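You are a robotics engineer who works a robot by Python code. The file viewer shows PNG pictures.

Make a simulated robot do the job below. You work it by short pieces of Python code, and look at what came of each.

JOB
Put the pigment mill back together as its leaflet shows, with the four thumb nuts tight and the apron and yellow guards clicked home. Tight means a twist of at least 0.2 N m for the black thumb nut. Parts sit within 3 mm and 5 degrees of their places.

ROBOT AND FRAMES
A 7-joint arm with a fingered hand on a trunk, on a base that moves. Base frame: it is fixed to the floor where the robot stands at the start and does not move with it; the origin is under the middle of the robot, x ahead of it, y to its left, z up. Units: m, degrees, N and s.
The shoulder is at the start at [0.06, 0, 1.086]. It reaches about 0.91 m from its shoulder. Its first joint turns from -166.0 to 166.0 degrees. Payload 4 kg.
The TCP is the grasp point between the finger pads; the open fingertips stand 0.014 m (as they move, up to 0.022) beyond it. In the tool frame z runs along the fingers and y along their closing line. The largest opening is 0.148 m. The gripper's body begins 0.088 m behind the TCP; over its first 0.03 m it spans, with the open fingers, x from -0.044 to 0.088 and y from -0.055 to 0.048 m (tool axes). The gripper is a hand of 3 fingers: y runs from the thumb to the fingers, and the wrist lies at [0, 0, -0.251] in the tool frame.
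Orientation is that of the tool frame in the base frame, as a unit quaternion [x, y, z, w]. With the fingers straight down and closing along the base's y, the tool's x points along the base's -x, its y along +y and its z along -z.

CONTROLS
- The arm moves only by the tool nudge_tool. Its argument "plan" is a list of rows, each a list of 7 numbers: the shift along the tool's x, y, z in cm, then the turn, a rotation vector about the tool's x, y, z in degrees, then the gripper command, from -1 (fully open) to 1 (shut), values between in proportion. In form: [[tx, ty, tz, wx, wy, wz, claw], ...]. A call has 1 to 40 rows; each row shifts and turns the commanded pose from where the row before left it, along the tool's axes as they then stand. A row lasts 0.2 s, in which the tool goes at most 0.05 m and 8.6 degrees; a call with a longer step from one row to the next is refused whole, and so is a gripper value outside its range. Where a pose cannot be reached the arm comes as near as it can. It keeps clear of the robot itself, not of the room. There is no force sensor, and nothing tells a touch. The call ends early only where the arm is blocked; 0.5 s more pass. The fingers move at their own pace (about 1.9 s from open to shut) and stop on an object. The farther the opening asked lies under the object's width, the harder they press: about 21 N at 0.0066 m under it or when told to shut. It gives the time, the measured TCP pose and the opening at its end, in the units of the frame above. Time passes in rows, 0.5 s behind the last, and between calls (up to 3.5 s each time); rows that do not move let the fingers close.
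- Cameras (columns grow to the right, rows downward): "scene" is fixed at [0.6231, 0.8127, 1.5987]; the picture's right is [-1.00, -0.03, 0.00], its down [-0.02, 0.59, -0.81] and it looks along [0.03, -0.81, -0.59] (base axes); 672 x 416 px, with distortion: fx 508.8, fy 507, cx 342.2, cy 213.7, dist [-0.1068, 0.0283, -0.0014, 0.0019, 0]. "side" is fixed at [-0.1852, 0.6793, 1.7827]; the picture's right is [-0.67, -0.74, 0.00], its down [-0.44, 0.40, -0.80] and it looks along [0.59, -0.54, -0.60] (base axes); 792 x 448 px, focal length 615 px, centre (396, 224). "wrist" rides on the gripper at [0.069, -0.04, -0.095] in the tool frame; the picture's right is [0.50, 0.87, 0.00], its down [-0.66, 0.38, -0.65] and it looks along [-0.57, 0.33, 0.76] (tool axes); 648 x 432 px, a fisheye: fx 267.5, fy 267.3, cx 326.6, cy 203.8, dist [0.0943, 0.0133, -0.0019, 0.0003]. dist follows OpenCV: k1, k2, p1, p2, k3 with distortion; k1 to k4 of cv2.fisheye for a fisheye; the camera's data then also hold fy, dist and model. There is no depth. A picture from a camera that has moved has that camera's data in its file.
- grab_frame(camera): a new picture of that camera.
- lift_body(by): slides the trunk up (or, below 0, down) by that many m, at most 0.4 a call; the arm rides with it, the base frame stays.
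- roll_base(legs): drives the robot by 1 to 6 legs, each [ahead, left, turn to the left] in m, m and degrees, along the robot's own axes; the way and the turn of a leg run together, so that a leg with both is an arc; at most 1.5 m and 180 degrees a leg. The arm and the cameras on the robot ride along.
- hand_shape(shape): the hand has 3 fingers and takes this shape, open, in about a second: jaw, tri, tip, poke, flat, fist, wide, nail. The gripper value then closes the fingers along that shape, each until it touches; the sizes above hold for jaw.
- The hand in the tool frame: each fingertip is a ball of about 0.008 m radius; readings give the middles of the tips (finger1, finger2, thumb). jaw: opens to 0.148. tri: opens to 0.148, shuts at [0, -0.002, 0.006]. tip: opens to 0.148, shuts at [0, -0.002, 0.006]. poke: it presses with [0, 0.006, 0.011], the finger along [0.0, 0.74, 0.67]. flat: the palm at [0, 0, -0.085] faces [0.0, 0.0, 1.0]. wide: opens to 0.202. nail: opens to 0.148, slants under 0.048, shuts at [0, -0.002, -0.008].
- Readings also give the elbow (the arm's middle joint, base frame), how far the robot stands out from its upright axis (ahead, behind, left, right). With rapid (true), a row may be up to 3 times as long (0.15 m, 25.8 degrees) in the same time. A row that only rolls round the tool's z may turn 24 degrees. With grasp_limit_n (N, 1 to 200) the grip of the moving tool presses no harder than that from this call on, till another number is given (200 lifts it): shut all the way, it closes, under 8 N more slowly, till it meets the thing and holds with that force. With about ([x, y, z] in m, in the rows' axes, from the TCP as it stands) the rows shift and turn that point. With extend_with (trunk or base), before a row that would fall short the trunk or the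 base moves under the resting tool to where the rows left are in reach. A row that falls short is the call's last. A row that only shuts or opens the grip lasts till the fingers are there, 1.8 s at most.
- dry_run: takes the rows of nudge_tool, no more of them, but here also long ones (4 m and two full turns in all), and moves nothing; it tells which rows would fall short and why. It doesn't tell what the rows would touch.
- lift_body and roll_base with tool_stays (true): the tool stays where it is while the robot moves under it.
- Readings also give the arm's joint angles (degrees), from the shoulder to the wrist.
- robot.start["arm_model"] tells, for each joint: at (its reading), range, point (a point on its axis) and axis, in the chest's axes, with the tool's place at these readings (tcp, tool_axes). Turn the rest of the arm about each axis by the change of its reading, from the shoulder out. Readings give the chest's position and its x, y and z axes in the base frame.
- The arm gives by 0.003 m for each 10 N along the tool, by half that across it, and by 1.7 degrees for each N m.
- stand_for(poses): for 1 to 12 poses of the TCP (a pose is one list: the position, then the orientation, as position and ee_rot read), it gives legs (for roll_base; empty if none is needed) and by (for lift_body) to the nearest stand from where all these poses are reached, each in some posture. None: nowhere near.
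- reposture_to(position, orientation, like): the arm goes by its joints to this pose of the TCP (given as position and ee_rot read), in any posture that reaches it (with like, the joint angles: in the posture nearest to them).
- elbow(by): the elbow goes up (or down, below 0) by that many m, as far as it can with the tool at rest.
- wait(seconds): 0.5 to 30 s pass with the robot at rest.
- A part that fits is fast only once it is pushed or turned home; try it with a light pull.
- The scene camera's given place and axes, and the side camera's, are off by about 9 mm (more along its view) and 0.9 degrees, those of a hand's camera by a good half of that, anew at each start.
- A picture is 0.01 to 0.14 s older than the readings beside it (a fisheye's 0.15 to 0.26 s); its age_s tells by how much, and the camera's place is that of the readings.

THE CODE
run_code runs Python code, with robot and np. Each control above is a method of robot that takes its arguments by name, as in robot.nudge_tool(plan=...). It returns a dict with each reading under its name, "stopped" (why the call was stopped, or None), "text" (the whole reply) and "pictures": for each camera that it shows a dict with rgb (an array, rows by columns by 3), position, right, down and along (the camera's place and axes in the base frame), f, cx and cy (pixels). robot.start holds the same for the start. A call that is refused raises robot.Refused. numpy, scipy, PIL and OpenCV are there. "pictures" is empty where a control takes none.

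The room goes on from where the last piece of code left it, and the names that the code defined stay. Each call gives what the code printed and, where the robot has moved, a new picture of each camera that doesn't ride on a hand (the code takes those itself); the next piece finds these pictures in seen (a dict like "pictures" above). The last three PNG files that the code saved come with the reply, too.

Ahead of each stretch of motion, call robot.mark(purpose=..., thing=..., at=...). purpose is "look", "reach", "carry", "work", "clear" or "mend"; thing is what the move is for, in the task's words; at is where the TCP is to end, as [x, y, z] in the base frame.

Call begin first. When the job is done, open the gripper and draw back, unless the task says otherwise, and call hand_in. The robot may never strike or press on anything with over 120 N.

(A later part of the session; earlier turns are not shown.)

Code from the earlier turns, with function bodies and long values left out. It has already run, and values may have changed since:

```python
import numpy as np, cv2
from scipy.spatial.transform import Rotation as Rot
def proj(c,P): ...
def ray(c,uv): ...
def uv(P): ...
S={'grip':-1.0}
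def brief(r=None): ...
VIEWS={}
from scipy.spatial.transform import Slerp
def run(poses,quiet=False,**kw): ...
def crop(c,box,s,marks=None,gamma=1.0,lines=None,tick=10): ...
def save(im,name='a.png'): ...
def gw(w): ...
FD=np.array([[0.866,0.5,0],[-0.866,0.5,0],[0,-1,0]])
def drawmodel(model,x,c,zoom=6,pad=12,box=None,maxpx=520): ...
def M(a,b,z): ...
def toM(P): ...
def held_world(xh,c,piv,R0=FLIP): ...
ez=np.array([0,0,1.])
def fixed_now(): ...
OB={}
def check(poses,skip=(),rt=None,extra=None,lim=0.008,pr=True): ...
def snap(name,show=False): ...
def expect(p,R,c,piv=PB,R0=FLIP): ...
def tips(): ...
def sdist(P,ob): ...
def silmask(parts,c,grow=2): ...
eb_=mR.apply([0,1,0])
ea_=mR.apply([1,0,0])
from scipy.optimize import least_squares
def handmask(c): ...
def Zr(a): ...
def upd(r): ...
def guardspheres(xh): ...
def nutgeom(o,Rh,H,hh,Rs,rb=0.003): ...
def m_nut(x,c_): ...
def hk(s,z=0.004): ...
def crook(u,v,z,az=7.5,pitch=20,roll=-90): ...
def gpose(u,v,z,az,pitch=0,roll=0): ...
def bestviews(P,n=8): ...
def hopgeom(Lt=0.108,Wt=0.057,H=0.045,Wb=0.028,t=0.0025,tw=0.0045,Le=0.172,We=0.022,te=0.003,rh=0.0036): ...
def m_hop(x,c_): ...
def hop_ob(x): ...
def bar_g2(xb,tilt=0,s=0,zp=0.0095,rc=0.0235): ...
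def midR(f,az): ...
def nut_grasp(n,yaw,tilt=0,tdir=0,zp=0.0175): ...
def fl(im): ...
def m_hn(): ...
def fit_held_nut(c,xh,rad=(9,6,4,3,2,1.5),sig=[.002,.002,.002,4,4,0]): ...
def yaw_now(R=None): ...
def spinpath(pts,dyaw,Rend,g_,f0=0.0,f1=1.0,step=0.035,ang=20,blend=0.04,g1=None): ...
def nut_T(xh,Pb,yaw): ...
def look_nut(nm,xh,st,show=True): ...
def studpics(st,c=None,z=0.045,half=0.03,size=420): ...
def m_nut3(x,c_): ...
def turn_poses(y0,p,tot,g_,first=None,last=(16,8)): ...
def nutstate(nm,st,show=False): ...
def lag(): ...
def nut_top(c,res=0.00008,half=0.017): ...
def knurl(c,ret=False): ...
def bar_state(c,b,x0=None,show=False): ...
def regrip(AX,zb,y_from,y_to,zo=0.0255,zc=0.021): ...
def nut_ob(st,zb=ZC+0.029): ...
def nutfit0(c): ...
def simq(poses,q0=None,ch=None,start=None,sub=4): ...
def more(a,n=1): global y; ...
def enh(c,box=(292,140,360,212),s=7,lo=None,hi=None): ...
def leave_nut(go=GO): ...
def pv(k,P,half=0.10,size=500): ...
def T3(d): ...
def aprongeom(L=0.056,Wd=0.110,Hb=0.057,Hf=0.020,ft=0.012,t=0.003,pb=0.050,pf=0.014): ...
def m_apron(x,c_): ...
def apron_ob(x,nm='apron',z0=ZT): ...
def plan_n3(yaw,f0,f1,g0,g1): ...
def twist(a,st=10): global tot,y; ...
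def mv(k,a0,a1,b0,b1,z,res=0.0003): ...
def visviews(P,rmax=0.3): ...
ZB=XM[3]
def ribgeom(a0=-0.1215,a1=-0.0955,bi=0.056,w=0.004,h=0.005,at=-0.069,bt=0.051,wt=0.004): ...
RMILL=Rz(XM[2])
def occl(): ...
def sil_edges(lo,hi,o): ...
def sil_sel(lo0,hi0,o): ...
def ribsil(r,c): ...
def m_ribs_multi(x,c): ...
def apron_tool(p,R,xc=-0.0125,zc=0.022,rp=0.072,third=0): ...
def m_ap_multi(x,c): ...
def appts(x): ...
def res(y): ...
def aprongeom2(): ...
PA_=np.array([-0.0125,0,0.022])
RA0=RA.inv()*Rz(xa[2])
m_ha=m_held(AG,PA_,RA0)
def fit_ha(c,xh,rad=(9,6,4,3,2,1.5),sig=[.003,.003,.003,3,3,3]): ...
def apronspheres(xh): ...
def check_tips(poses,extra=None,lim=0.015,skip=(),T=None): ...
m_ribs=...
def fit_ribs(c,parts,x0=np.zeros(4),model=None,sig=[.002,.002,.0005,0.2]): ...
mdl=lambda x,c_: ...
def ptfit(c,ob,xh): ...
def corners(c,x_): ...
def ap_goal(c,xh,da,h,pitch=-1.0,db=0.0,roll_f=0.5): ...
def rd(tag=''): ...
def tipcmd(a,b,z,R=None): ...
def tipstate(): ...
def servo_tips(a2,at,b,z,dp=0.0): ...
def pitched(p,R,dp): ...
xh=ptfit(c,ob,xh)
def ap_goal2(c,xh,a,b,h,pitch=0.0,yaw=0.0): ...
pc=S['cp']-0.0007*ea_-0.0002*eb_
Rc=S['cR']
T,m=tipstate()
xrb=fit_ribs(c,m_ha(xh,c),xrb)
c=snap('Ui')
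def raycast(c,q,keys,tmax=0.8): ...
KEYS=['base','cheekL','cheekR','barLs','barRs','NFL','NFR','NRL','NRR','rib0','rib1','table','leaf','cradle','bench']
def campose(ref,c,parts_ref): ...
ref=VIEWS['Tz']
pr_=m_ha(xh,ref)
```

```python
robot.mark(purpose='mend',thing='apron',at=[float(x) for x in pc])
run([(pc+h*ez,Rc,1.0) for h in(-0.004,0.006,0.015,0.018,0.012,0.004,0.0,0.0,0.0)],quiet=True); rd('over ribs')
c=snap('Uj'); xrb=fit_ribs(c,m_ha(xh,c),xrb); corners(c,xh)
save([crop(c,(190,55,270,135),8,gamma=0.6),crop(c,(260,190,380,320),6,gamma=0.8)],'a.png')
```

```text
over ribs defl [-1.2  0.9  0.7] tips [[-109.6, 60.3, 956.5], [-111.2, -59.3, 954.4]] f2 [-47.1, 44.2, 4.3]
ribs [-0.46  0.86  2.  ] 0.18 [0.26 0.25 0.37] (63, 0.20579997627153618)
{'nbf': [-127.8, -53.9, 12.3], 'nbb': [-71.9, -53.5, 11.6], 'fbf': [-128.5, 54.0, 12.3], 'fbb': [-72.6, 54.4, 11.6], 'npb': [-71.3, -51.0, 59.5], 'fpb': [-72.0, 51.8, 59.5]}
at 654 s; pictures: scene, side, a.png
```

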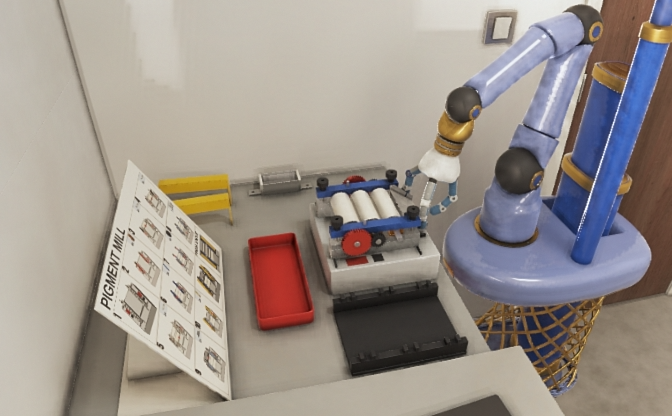

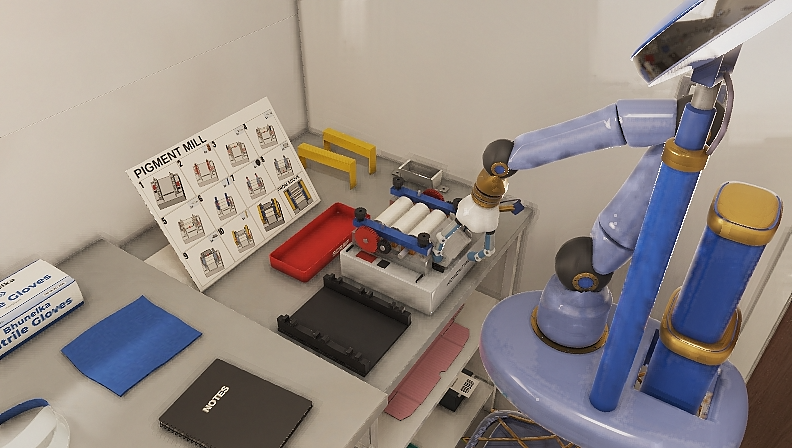

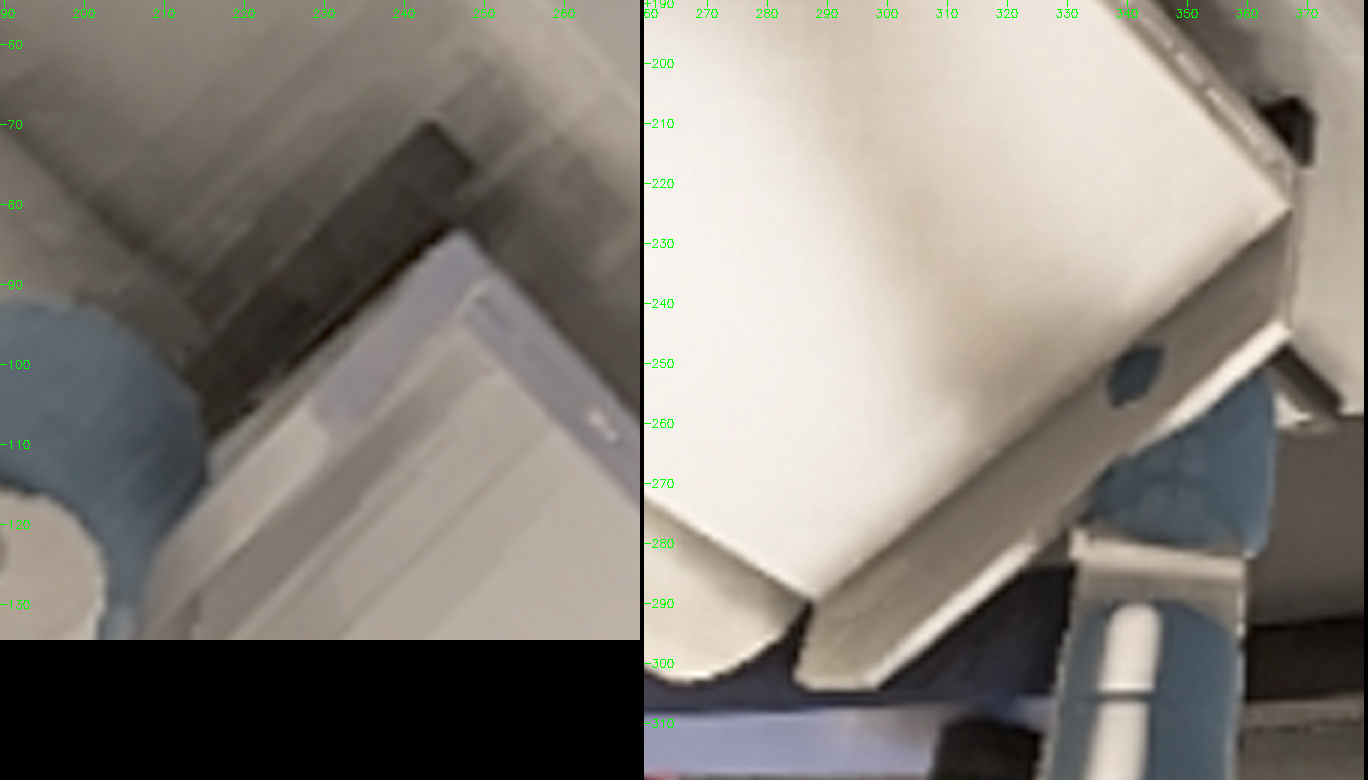

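```python
TPTS=[(246.3,94.3),(230,107),(367,223.5),(367,245),(287.3,289.7),(291,304.3),(341.5,252)]
def track(ref,c,pts=TPTS,r=5,s=6):
    out=[]
    for x,y in pts:
        A=cv2.getRectSubPix(ref['rgb'],(2*r+1,2*r+1),(x,y)); B=cv2.getRectSubPix(c['rgb'],(2*(r+s)+1,2*(r+s)+1),(x,y))
        A=cv2.resize(A,None,fx=5,fy=5,interpolation=cv2.INTER_CUBIC); B=cv2.resize(B,None,fx=5,fy=5,interpolation=cv2.INTER_CUBIC)
        m=cv2.matchTemplate(B,A,cv2.TM_CCOEFF_NORMED); j=np.unravel_index(m.argmax(),m.shape); out.append((round(j[1]/5-s,1),round(j[0]/5-s,1)))
    return [(float(a),float(b)) for a,b in out]
ref0=c; robot.mark(purpose='work',thing='apron',at=[float(x) for x in pc-0.015*ez])
run([(pc-h*ez,Rc,1.0) for h in(0.002,0.004,0.006,0.008,0.008)],quiet=True); rd(-8); c=snap('Uk0'); print(track(ref0,c)); T,m=tipstate()
if (m[1,2]+m[2,2])/2<0.9485 and S['p'][2]-S['cp'][2]<0.0017:
    for i,h in enumerate((0.010,0.012,0.014,0.016)):
        run([(pc-h*ez,Rc,1.0)]*2,quiet=True); rd(-h); c=snap('Uk%d'%(i+1)); print(track(ref0,c))
save([crop(c,(190,55,270,135),8,gamma=0.6),crop(c,(260,190,380,320),6,gamma=0.8)],'a.png')
```

```text
-8 defl [-0.9  1.6  1.1] tips [[-109.4, 61.1, 948.8], [-110.8, -58.5, 947.0]] f2 [-47.1, 44.2, 4.3]
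[(0.2, 0.2), (0.4, 0.0), (0.0, 0.2), (-5.0, 4.4), (-0.2, -0.2), (0.0, 0.2), (0.0, 0.2)]
-0.01 defl [-1.5  1.2  0.9] tips [[-109.9, 60.6, 946.6], [-111.6, -59.0, 944.8]] f2 [-47.1, 44.2, 4.3]
[(0.4, 0.2), (0.2, 0.8), (0.6, 0.0), (-4.8, 4.6), (0.2, -0.4), (0.4, 0.2), (0.4, 0.0)]
-0.012 defl [-1.   0.6  1. ] tips [[-109.6, 60.1, 944.7], [-110.9, -59.5, 942.7]] f2 [-47.1, 44.2, 4.3]
[(0.4, 0.2), (0.6, 0.4), (0.6, 0.0), (-4.8, 4.6), (0.2, -0.4), (0.2, 0.0), (0.4, 0.0)]
-0.014 defl [-0.5  1.8  1.9] tips [[-109.1, 61.4, 943.8], [-110.4, -58.2, 941.8]] f2 [-47.1, 44.2, 4.3]
[(0.0, 0.6), (0.8, 0.0), (0.0, -0.2), (-5.2, 4.4), (0.2, 1.0), (0.2, 1.2), (0.2, 0.2)]
-0.016 defl [-0.2  1.9  2.3] tips [[-108.8, 61.5, 942.3], [-110.2, -58.1, 940.2]] f2 [-47.1, 44.2, 4.3]
[(0.0, 1.0), (1.2, -0.4), (0.0, 0.2), (-5.0, 4.6), (0.2, 1.6), (0.2, 1.8), (0.2, 0.2)]
at 657 s; pictures: scene, side, a.png
```

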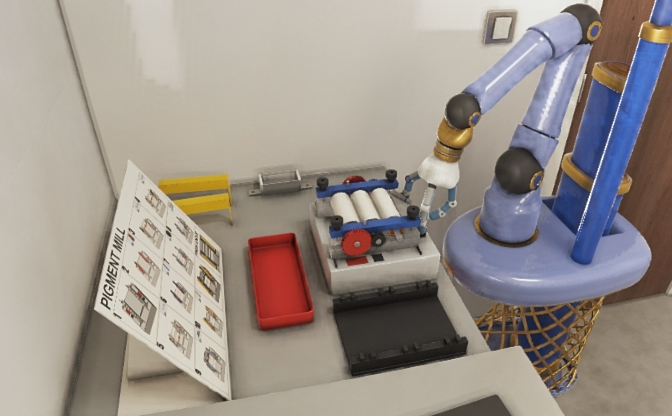

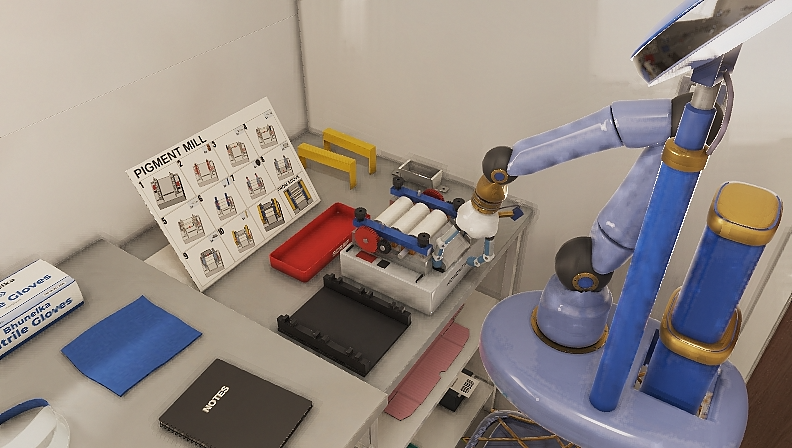

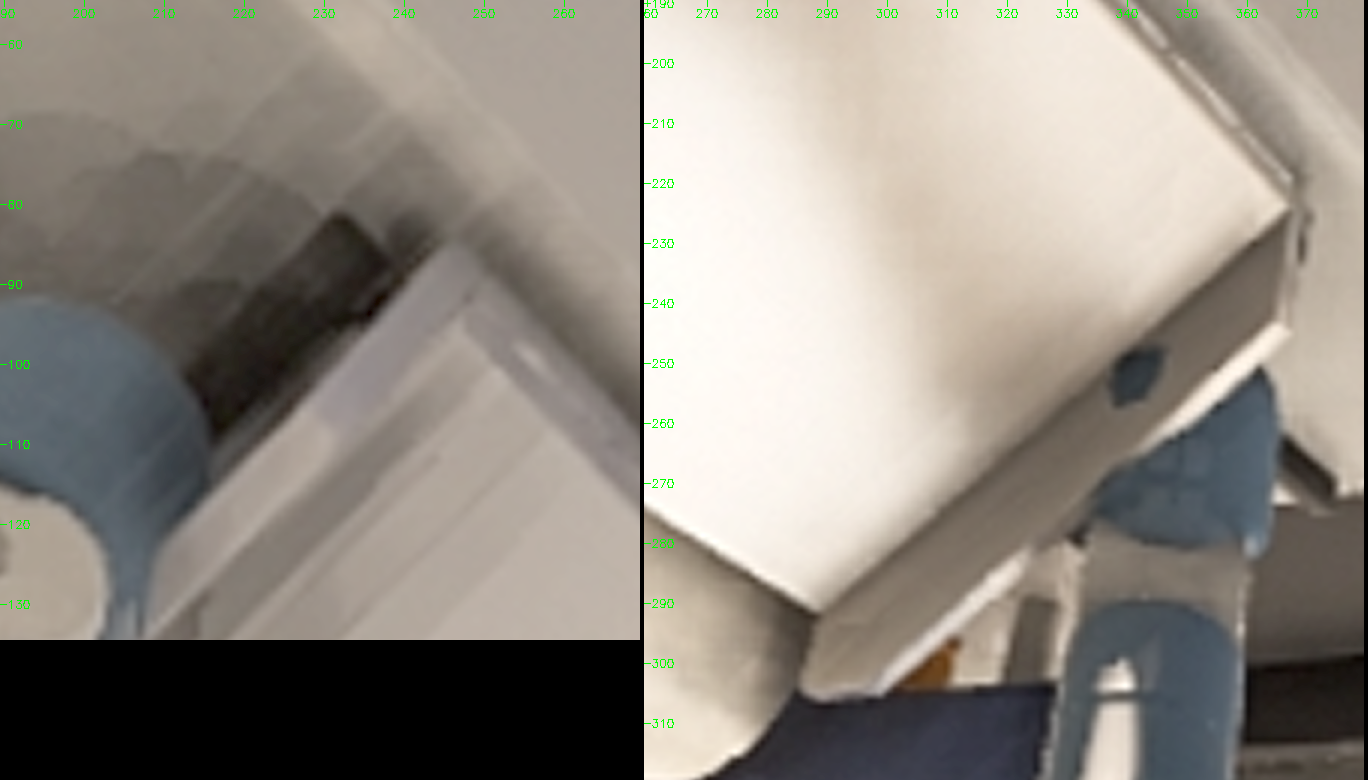

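```python
run([(pc-h*ez,Rc,1.0) for h in(0.019,0.022,0.0235,0.0235,0.0235,0.0235)],quiet=True); rd('press'); c=snap('Ul'); print(track(ref0,c),S['p'])
im0=[crop(c,(190,55,270,135),5,gamma=0.6),crop(c,(300,195,380,275),5,gamma=0.8)]
run([(pc-h*ez,Rc,1.0) for h in(0.019,0.0145,0.0145,0.0145)],quiet=True); rd('neutral'); c=snap('Um'); print(track(ref0,c),S['p'])
save(im0+[crop(c,(190,55,270,135),5,gamma=0.6),crop(c,(300,195,380,275),5,gamma=0.8)],'a.png')
```

```text
press defl [-0.2  0.9  8.6] tips [[-108.9, 60.5, 941.3], [-110.1, -59.1, 939.2]] f2 [-47.1, 44.2, 4.3]
[(-0.6, 1.2), (-0.2, 0.8), (0.0, 1.2), (-5.2, 5.6), (-0.4, 1.8), (-1.0, 2.0), (0.4, 0.4)] [ 0.4718 -0.1126  0.9383]
neutral defl [-0.8  0.3  3. ] tips [[-109.4, 59.9, 944.2], [-111.2, -59.4, 942.1]] f2 [-47.1, 44.2, 4.3]
[(1.2, 1.2), (1.2, 0.6), (0.8, 0.2), (-4.6, 4.8), (0.6, 1.2), (0.6, 1.4), (0.6, 0.6)] [ 0.4714 -0.1133  0.9417]
at 659 s; pictures: scene, side, a.png
```

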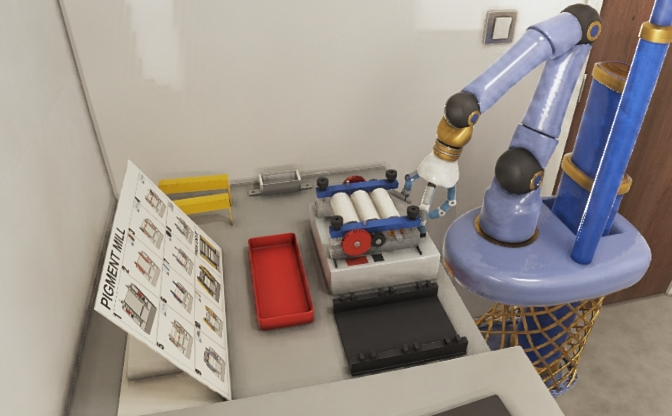

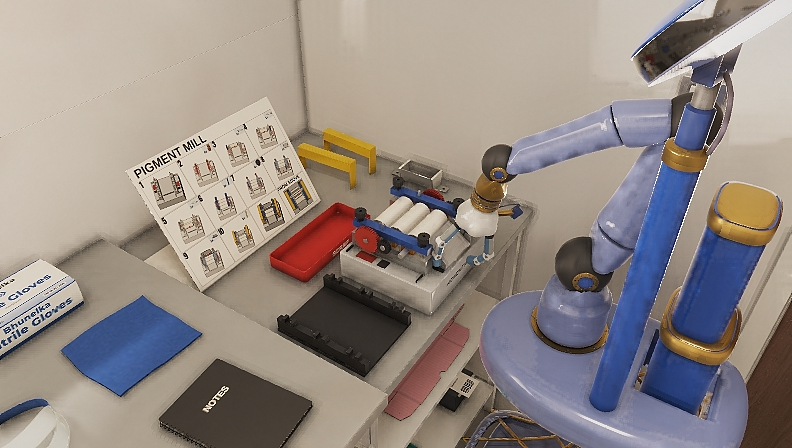

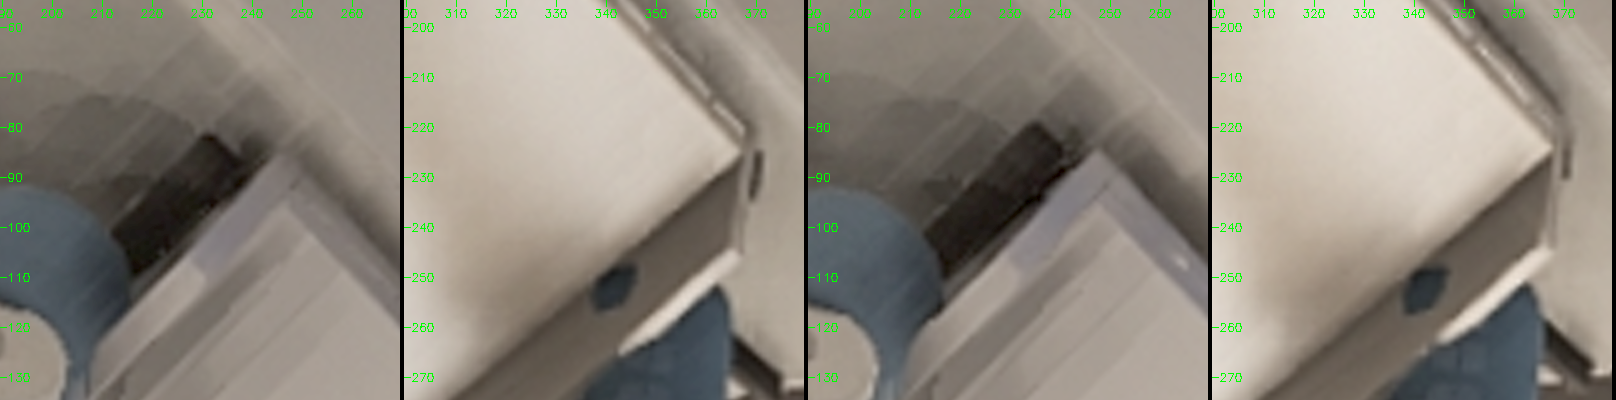

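```python
upd(robot.wait(seconds=1.0)); rd('wait'); brief(); c=snap('Un'); print(track(ref0,c)); print(S['r']['chest position'])
for k in ['Uj','Uk0','Uk1','Uk2','Uk3','Uk4','Ul','Um','Un']:
    cc=VIEWS[k]; y,n,e=campose(VIEWS['Uk2'],cc,m_ha(xh,VIEWS['Uk2'])); Pt=cc['P']+y[:3]
    print(k,'read defl',np.round(uv(cc['P']-cc['cp'])*1000,1),'true defl',np.round(uv(Pt-cc['cp'])*1000,2),'true z',round(Pt[2]*1000,2),'cmd z',round(cc['cp'][2]*1000,1),n,round(e,2))
```

```text
wait defl [-0.7  0.3  3. ] tips [[-109.3, 59.9, 944.2], [-111.1, -59.4, 942.1]] f2 [-47.1, 44.2, 4.3]
t 659.6 stop None p [ 0.4715 -0.1133  0.9417] err mm [-0.7  0.1  3. ] deg [0.15 0.28 0.2 ] w 0.0875 q [-21.3, -25.0, -9.4, 145.8, -9.9, 45.3, -93.1] trunk [-0.434, 0.156]
[(1.0, 0.8), (1.2, 0.4), (1.0, 0.4), (-4.4, 4.8), (0.6, 0.8), (0.4, 1.2), (0.6, 0.6)]
[0.1843, -0.2247, 1.0008]
Uj read defl [-1.   1.3  1.1] true defl [-0.81  1.49 -1.14] true z 952.05 cmd z 953.2 152 0.69
Uk0 read defl [-1.1  1.6  0.7] true defl [-1.2   1.05 -0.42] true z 944.77 cmd z 945.2 152 0.26
Uk1 read defl [-1.9  1.   0.7] true defl [-1.13  1.04  0.28] true z 943.47 cmd z 943.2 152 0.21
Uk2 read defl [-1.2  1.   0.7] true defl [-1.18  1.05  0.73] true z 941.92 cmd z 941.2 152 0.0
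Uk3 read defl [-1.1  1.4  1.3] true defl [-0.6   1.25  0.09] true z 939.28 cmd z 939.2 152 0.31
Uk4 read defl [-0.8  1.3  2.5] true defl [-0.67  1.12  1.15] true z 938.34 cmd z 937.2 152 0.35
Ul read defl [0.  0.7 8.7] true defl [-0.56  1.24  8.52] true z 938.21 cmd z 929.7 152 0.72
Um read defl [-0.3  0.7  3.2] true defl [-0.26  0.96  2.24] true z 940.93 cmd z 938.7 152 0.16
Un read defl [0.1 0.7 3.5] true defl [0.06 1.02 2.25] true z 940.94 cmd z 938.7 152 0.15
at 660 s; pictures: scene, side
```

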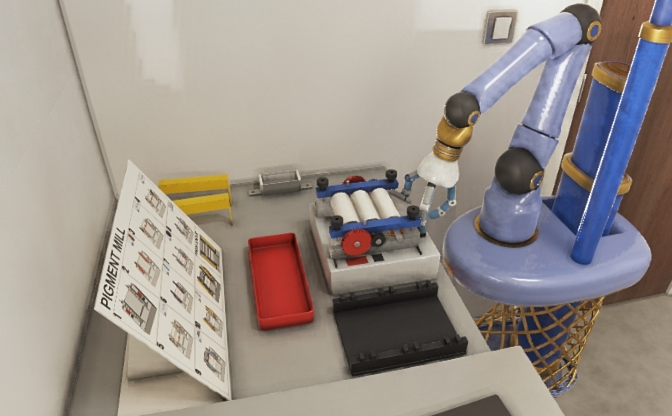

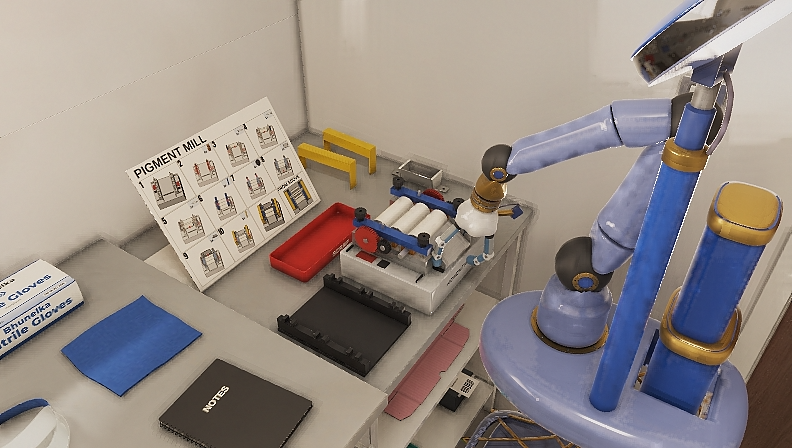

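```python
S['cp']=S['cp']+0.0022*ez; pc=pc+0.0002*ez
robot.mark(purpose='mend',thing='apron',at=[float(x) for x in pc])
run([(pc+h*ez,Rc,1.0) for h in(-0.006,0.004,0.014,0.017,0.012,0.004,0.0,0.0)],quiet=True); rd('over ribs')
c=snap('Uo'); print(track(ref0,c)); xh=ptfit(c,{'nbf':(246.7,82.8),'ntf_o':(228.3,105),'ntf_i':(231.3,109),'npf':(246.5,94.3),'fpf':(367,223.5),'ftf_o':(367.3,245),'fk_o':(298.3,304.3),'ftb_o':(284.7,303.3),'fpb':(287.3,289.7)},xh)
xrb=fit_ribs(c,m_ha(xh,c),xrb); corners(c,xh)
save([crop(c,(190,55,270,135),8,gamma=0.6),crop(c,(260,190,380,320),6,gamma=0.8)],'a.png')
```

```text
over ribs defl [-0.3  1.4  1.9] tips [[-109.9, 60.7, 958.1], [-110.6, -58.3, 955.8]] f2 [-46.1, 44.3, 3.9]
[(1.8, 0.6), (1.4, 0.8), (2.4, 0.8), (2.4, 0.4), (2.0, -0.2), (2.2, -0.2), (2.2, 0.4)]
[ 2.  -0.9 -0.8 -0.   0.6  0.4 -1.6  0.1 -0.3  1.  -0.8 -0.9 -0.9 -0.7  1.7  0.8  0.1  0.3]
ribs [-0.93  1.73  2.15] 0.26 [0.16 0.21 0.23] (70, 0.21368973454547735)
{'nbf': [-127.2, -54.7, 13.8], 'nbb': [-71.4, -55.8, 13.4], 'fbf': [-125.0, 53.2, 13.2], 'fbb': [-69.1, 52.0, 12.7], 'npb': [-70.9, -53.0, 61.3], 'fpb': [-68.7, 49.7, 60.6]}
at 662 s; pictures: scene, side, a.png
```

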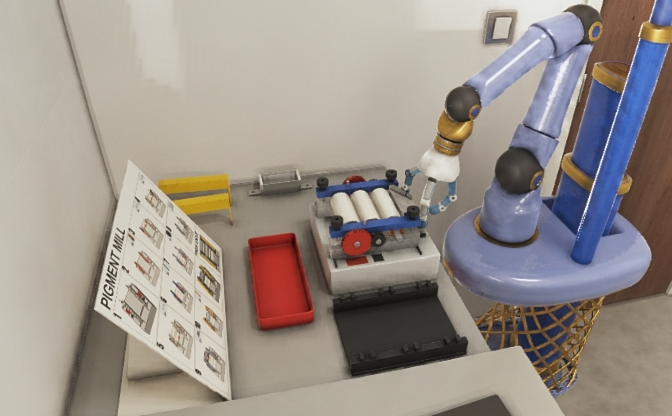

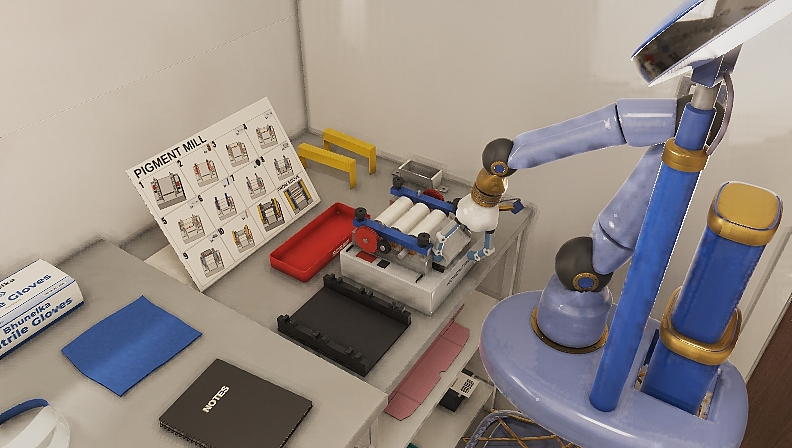

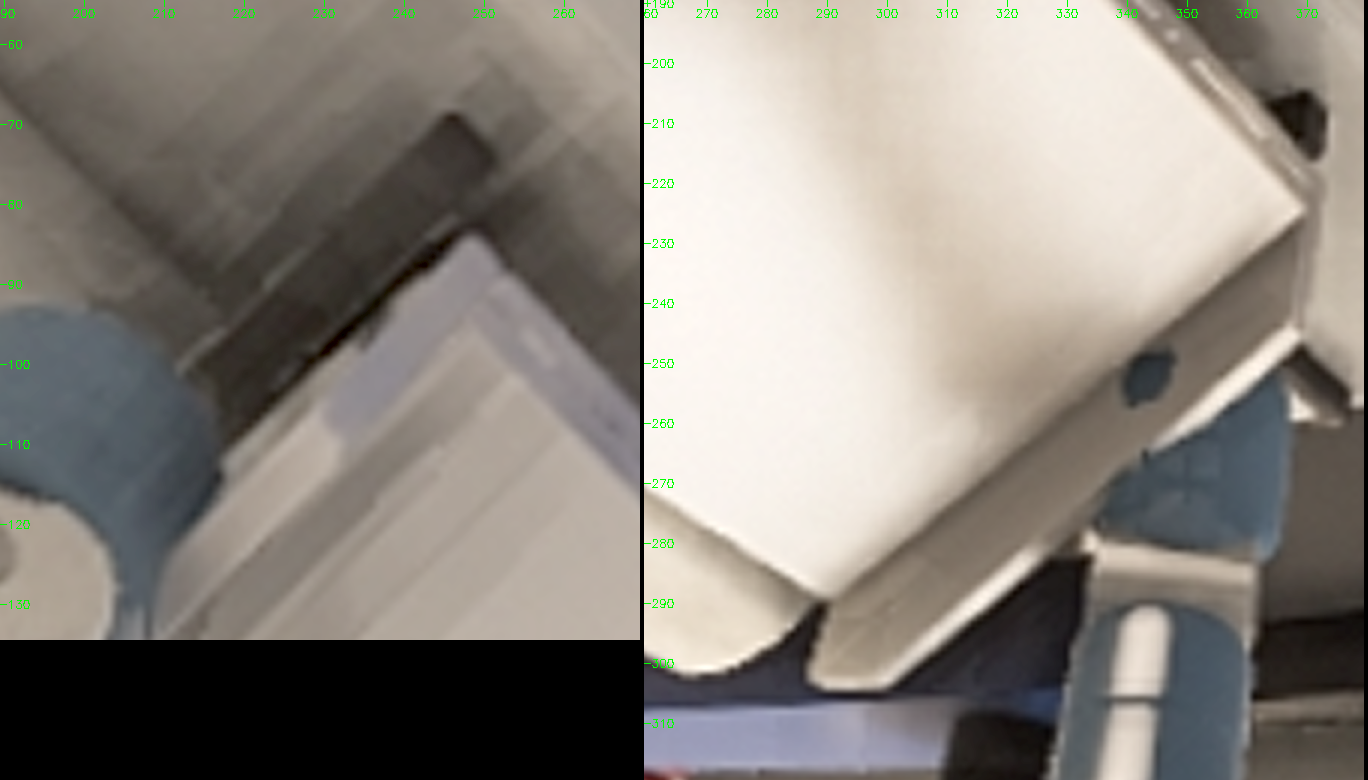

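```python
obj={'nbf':(246.7,82.8),'ntf_o':(228.3,105),'ntf_i':(231.3,109),'npf':(246.5,94.3),'fpf':(367,223.5),'ftf_o':(367.3,245),'fk_o':(298.3,304.3),'ftb_o':(284.7,303.3),'fpb':(287.3,289.7)}
sh={'nbf':(1.6,0.3),'ntf_o':(1.4,0.8),'ntf_i':(1.4,0.8),'npf':(1.8,0.6),'fpf':(2.4,0.8),'ftf_o':(2.4,0.4),'fk_o':(2.2,-0.1),'ftb_o':(2.1,-0.2),'fpb':(2.0,-0.2)}
xj=ptfit(VIEWS['Uj'],obj,xh); corners(VIEWS['Uj'],xj)
xh=ptfit(c,{k:np.add(v,sh[k]) for k,v in obj.items()},xh); corners(c,xh)
def nomc(c,x_):
    p,R=held_world(x_,c,PA_,RA0); print('nominal',np.round((toM(p[None])[0]-[0,0,ZB])*1000,1),np.round((RMILL.inv()*R).as_euler('ZYX',degrees=True),2))
nomc(VIEWS['Uj'],xj); nomc(VIEWS['Uk1'],xj); nomc(c,xh)
y,n,e=campose(VIEWS['Uj'],c,m_ha(xj,VIEWS['Uj'])); print(np.round(uv(y[:3])*1000,2),np.degrees(y[3:]),e)
```

```text
[ 2.  -0.9 -0.8 -0.   0.6  0.4 -1.6  0.1 -0.3  1.  -0.8 -0.9 -0.9 -0.7  1.7  0.8  0.1  0.3]
{'nbf': [-128.6, -54.0, 13.2], 'nbb': [-72.7, -55.3, 12.8], 'fbf': [-126.3, 53.8, 12.6], 'fbb': [-70.4, 52.6, 12.1], 'npb': [-72.3, -52.4, 60.7], 'fpb': [-70.0, 50.3, 60.1]}
[ 2.1 -0.9 -0.8  0.   0.7  0.5 -1.7  0.  -0.2  0.6 -0.9 -0.7 -1.1 -0.6  1.7  0.8  0.3  0.3]
{'nbf': [-128.0, -54.0, 14.1], 'nbb': [-72.2, -54.8, 12.8], 'fbf': [-126.6, 53.9, 13.5], 'fbb': [-70.7, 53.1, 12.2], 'npb': [-71.0, -52.0, 60.7], 'fpb': [-69.6, 50.8, 60.1]}
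nominal [-100.    -0.2   14.7] [-1.08  0.47 -0.33]
nominal [-100.9   -0.5    4.2] [-1.08  0.55 -0.41]
nominal [-100.3    0.8   15.3] [-0.53  1.35 -0.33]
[ 0.25 -0.67  0.08] [ 0.08   -0.0506 -0.1207] 0.1850200476106778
at 662 s; pictures: none, as the robot has not moved
```

```python
S['cp']=S['cp']+0.001*ez; pc=S['cp'].copy()+0.0002*ea_; Rc=S['cR']; print(S['p'],pc)
robot.mark(purpose='work',thing='apron',at=[float(x) for x in pc-0.016*ez])
run([(pc-h*ez,Rc,1.0) for h in(0.002,0.004,0.006,0.008,0.0095)],quiet=True); rd(-9.5); T,m=tipstate()
if (m[1,2]+m[2,2])/2<0.9485 and S['p'][2]-S['cp'][2]<0.002:
    pc=pc+0.0012*ea_
    run([(pc-h*ez,Rc,1.0) for h in(0.0105,0.012,0.014,0.016,0.018,0.020,0.021,0.021)],quiet=True); rd('press'); brief()
c=snap('Up'); print(track(ref0,c))
save([crop(c,(190,55,270,135),8,gamma=0.6),crop(c,(260,190,380,320),6,gamma=0.8)],'a.png')
```

```text
[ 0.4716 -0.1121  0.9553] [ 0.4724 -0.1134  0.9544]
-9.5 defl [ 1.1  0.7 -0.2] tips [[-108.3, 60.0, 947.5], [-109.1, -59.0, 945.2]] f2 [-46.1, 44.3, 3.9]
press defl [-0.2  0.3  3.9] tips [[-108.5, 59.6, 940.3], [-109.2, -59.4, 938.1]] f2 [-46.1, 44.3, 3.9]
t 664.6 stop None p [ 0.4733 -0.1128  0.9373] err mm [-0.3  0.2  3.9] deg [ 0.3  -0.53  0.23] w 0.087 q [-21.3, -24.8, -9.6, 146.7, -10.3, 43.6, -92.9] trunk [-0.434, 0.156]
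[(0.2, 1.2), (1.0, 0.6), (2.2, 1.0), (-2.8, 5.4), (1.6, 2.0), (1.8, 2.2), (2.2, 0.8)]
at 665 s; pictures: scene, side, a.png
```

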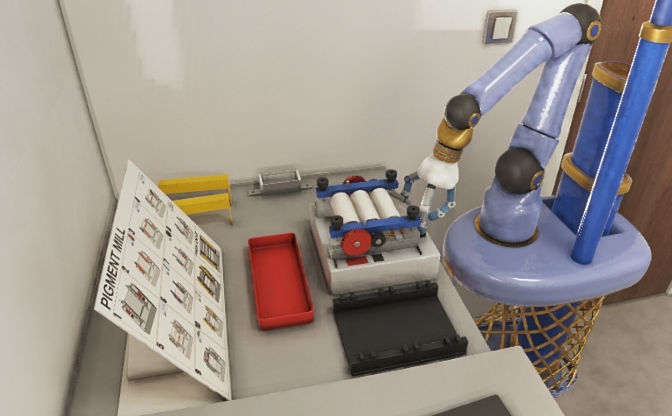

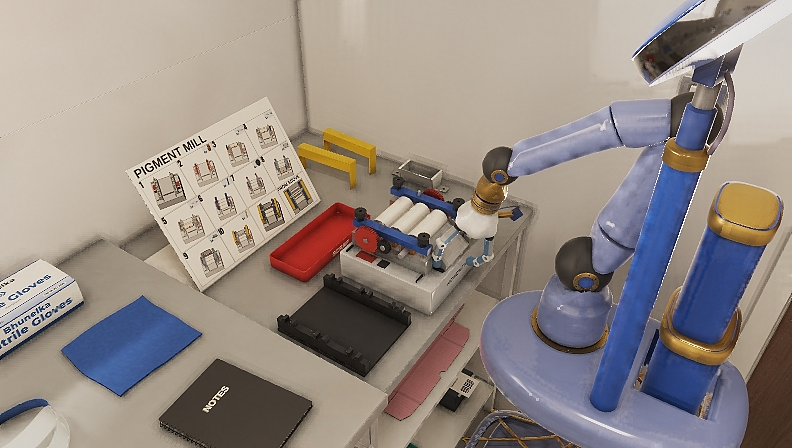

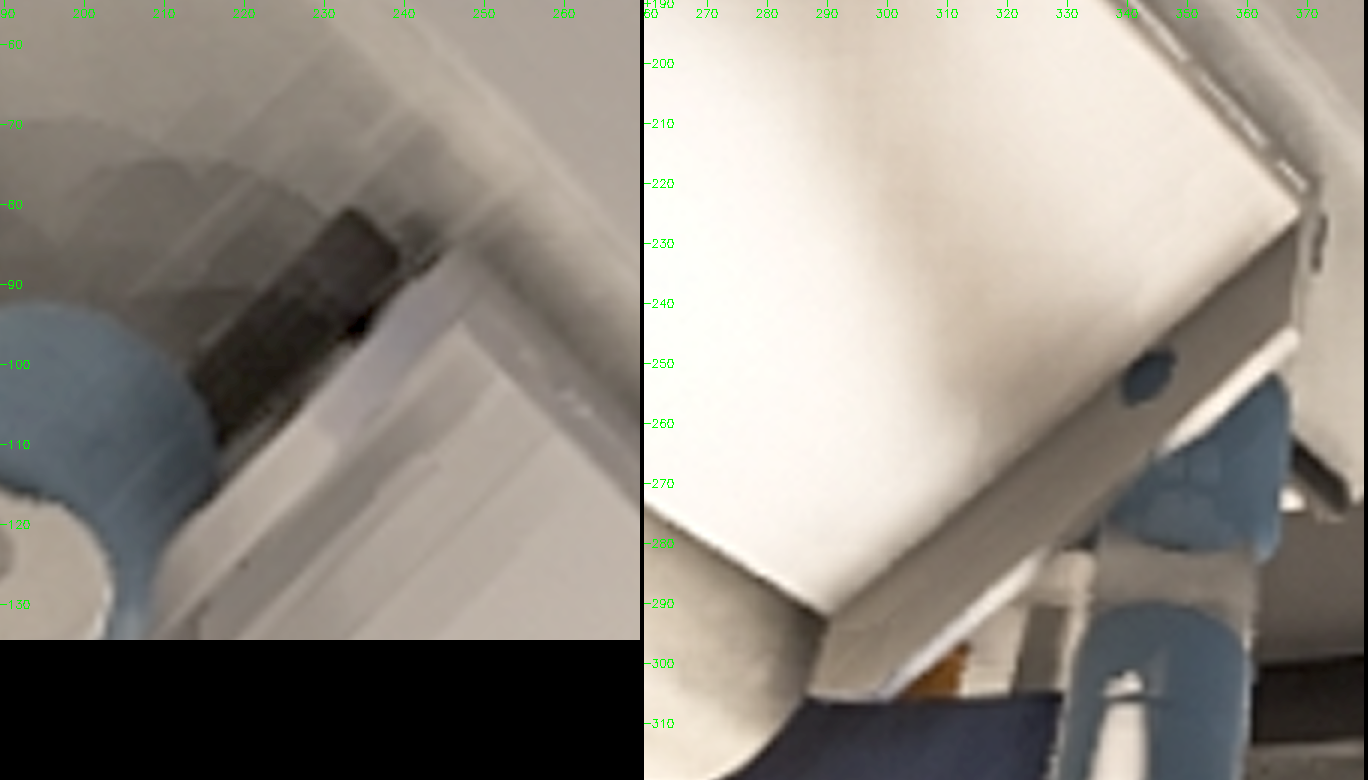

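```python
T,m=tipstate(); Tl=np.array(S['r']['fingertips']); Tn_=FD*0.0715+[0,0,0.0058]
R1=RMILL*Rot.from_euler('y',4.0,degrees=True)*RMILL.inv()*S['cR']
ch_=RMILL.inv().apply(R1.apply(Tn_[1]-Tn_[2])); R1=Zr(np.degrees(np.arctan2(ch_[0],ch_[1])))*R1
p1=M(-0.1092,0.0002,0.9385)-R1.apply((Tn_[1]+Tn_[2])/2); print(np.round(uv(p1-S['cp'])*1000,1),np.round((R1*S['cR'].inv()).as_rotvec(degrees=True),1))
p0=S['cp'].copy(); Rm=Slerp([0,1],Rot.concatenate([S['cR'],R1])); ws=[0.094,0.101,0.108,0.115,0.122,0.129]
ps=[]
for i,w in enumerate(ws):
    f=(i+1)/len(ws); ps.append((p0+(p1-p0)*f,Rm(f),gw(w)))
ps+=[(p1-0.002*ea_+0.001*ez,R1,gw(0.138)),(p1-0.003*ea_+0.002*ez,R1,gw(0.143))]
Q,E,e=simq(ps,sub=2); print(np.round(Q[:,3],1),e); check(ps[-2:],lim=0.006)
robot.mark(purpose='clear',thing='apron',at=[float(x) for x in ps[-1][0]])
run(ps+[ps[-1]],quiet=True); rd('open'); brief(); print(tips())
c=snap('Uq'); xo=expect(M(-0.0975,0.0003,ZB),RMILL,c,PA_,RA0)
save([drawmodel(lambda x,c_:m_ha(xo,c_)+m_ribs(np.zeros(4),c_),None,c,4,20,maxpx=800),c['rgb']],'a.png')
```

```text
[-11.2  -0.4   4.5] [-1.3  3.8  7.7]
[146.6 146.3 146.  145.7 145.4 145.1 145.2 145.2] 2.585671952990241e-07
clearance mm {'cheekL': (3.9, 1), 'cheekR': (3.9, 1), 'rib1': (3.6, 0)}
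open defl [ 0.6 -0.3 -0.4] tips [[-106.5, 70.8, 942.6], [-106.1, -70.6, 939.5]] f2 [-70.8, 41.0, 5.9]
t 666.9 stop None p [ 0.4607 -0.1174  0.9395] err mm [ 0.7 -0.1 -0.4] deg [0.04 0.2  0.  ] w 0.1456 q [-24.5, -24.6, -13.4, 145.0, -8.4, 49.2, -102.3] trunk [-0.434, 0.156]
[[68.8, 40.0, 5.7], [-70.8, 41.0, 5.9], [-0.6, -81.7, 5.5]]
at 667 s; pictures: scene, side, a.png
```

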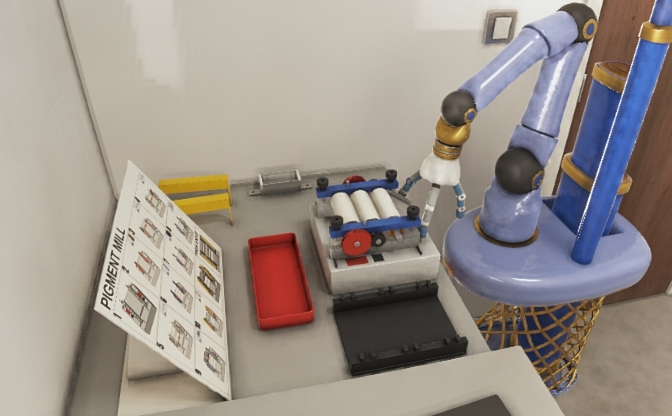

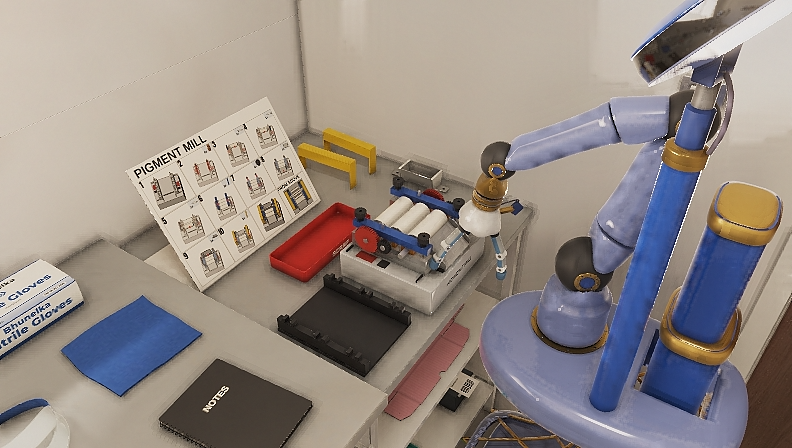

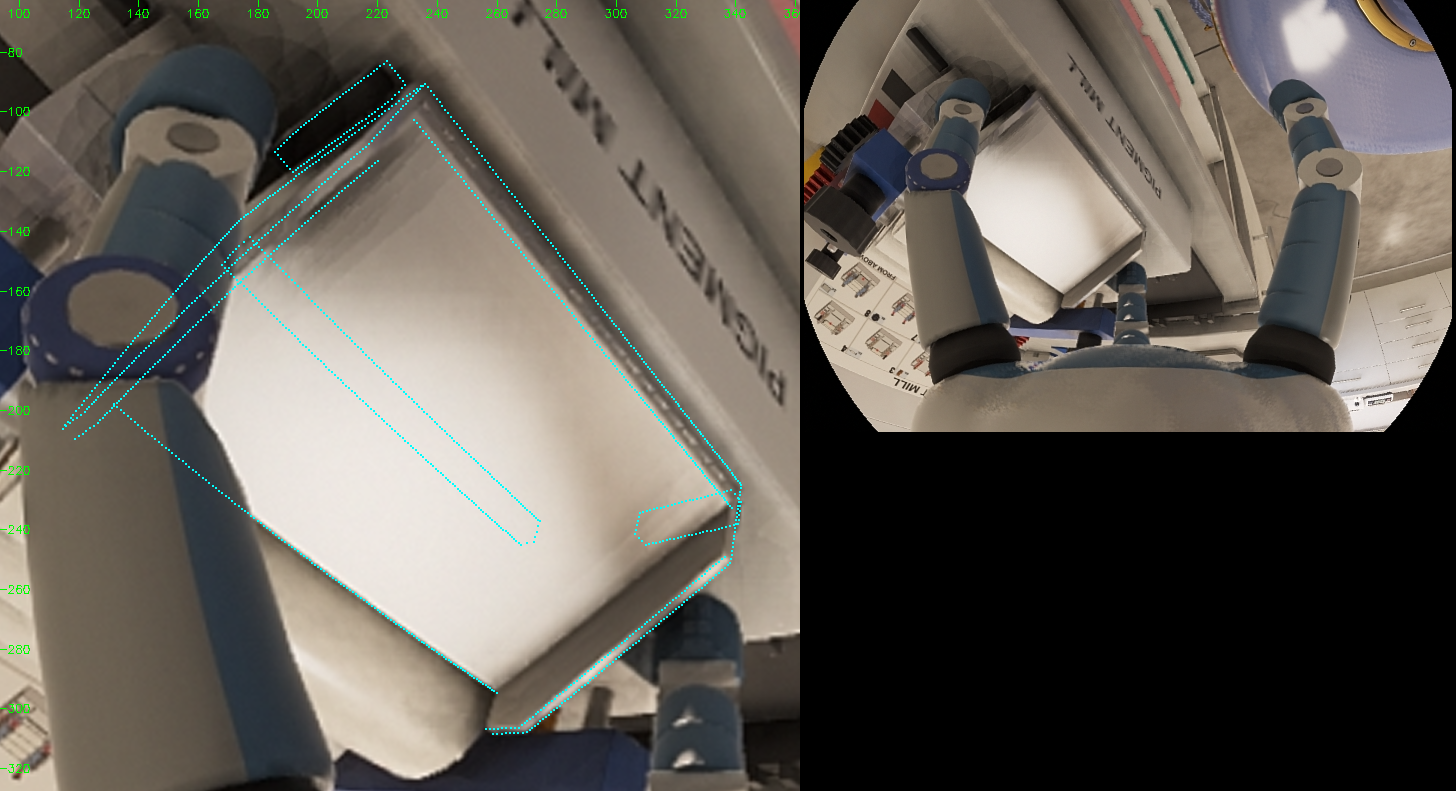

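```python
sc0,sd0=fixed_now(); cq=c
robot.mark(purpose='work',thing='apron',at=[float(x) for x in S['cp']+0.004*ez])
p0=S['cp']+0.001*ea_+0.002*ez; R1=S['cR']
run([(p0,R1,1.0),(p0,R1,1.0)],quiet=True,grasp_limit_n=2); rd('closed'); print(tips(),S['r']['width'],S['r']['t'])
c=snap('Ur'); save([crop(c,(190,60,270,140),6,gamma=0.6),crop(c,(250,200,370,320),4,gamma=0.8),crop(cq,(190,60,270,140),6,gamma=0.6),crop(cq,(250,200,370,320),4,gamma=0.8)],'a.png')
```

```text
closed defl [-0.1  0.9  1.4] tips [[-111.5, 63.4, 944.8], [-110.4, -61.0, 942.2]] f2 [-61.9, 36.2, 6.3]
[[59.7, 33.7, 5.9], [-61.9, 36.2, 6.3], [-0.7, -72.1, 6.0]] 0.1276 667.8
at 668 s; pictures: scene, side, a.png
```

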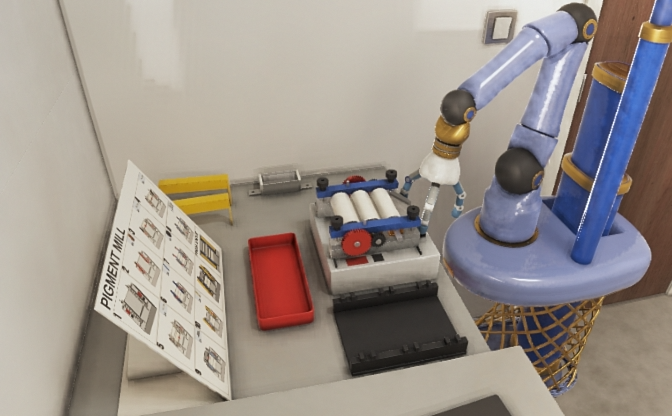

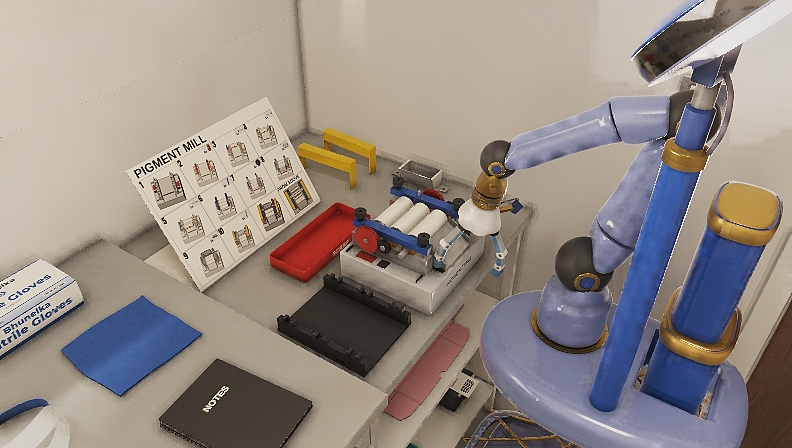

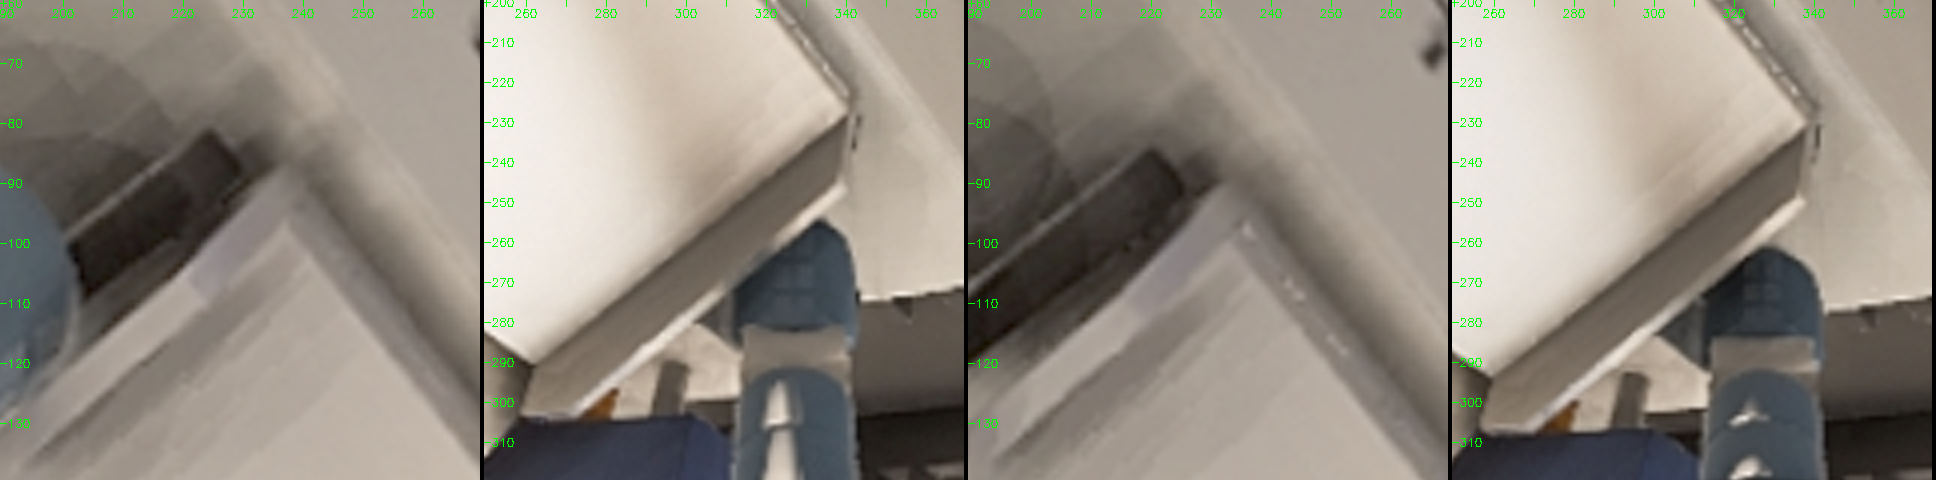

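```python
run([(p0,R1,1.0)],quiet=True); print(tips(),S['r']['width'],S['r']['t']); c0=snap('Us0')
run([(p0-d*ea_,R1,1.0) for d in(0.0015,0.003,0.003,0.003)],quiet=True); rd('fwd'); print(tips(),S['r']['width'],S['r']['t'])
c=snap('Us'); save([crop(c,(190,60,270,140),6,gamma=0.6),crop(c,(250,200,370,320),4,gamma=0.8),crop(c0,(190,60,270,140),6,gamma=0.6),crop(c0,(250,200,370,320),4,gamma=0.8)],'a.png')
```

```text
[[51.1, 29.8, 6.2], [-61.9, 36.2, 6.3], [-0.2, -73.1, 6.4]] 0.1193 668.5
fwd defl [-1.1  1.4  0.6] tips [[-115.5, 63.9, 943.9], [-114.0, -62.6, 941.8]] f2 [-61.9, 36.2, 6.3]
[[36.7, 20.6, 5.9], [-61.9, 36.2, 6.3], [0.0, -74.2, 5.8]] 0.1068 669.8
at 670 s; pictures: scene, side, a.png
```

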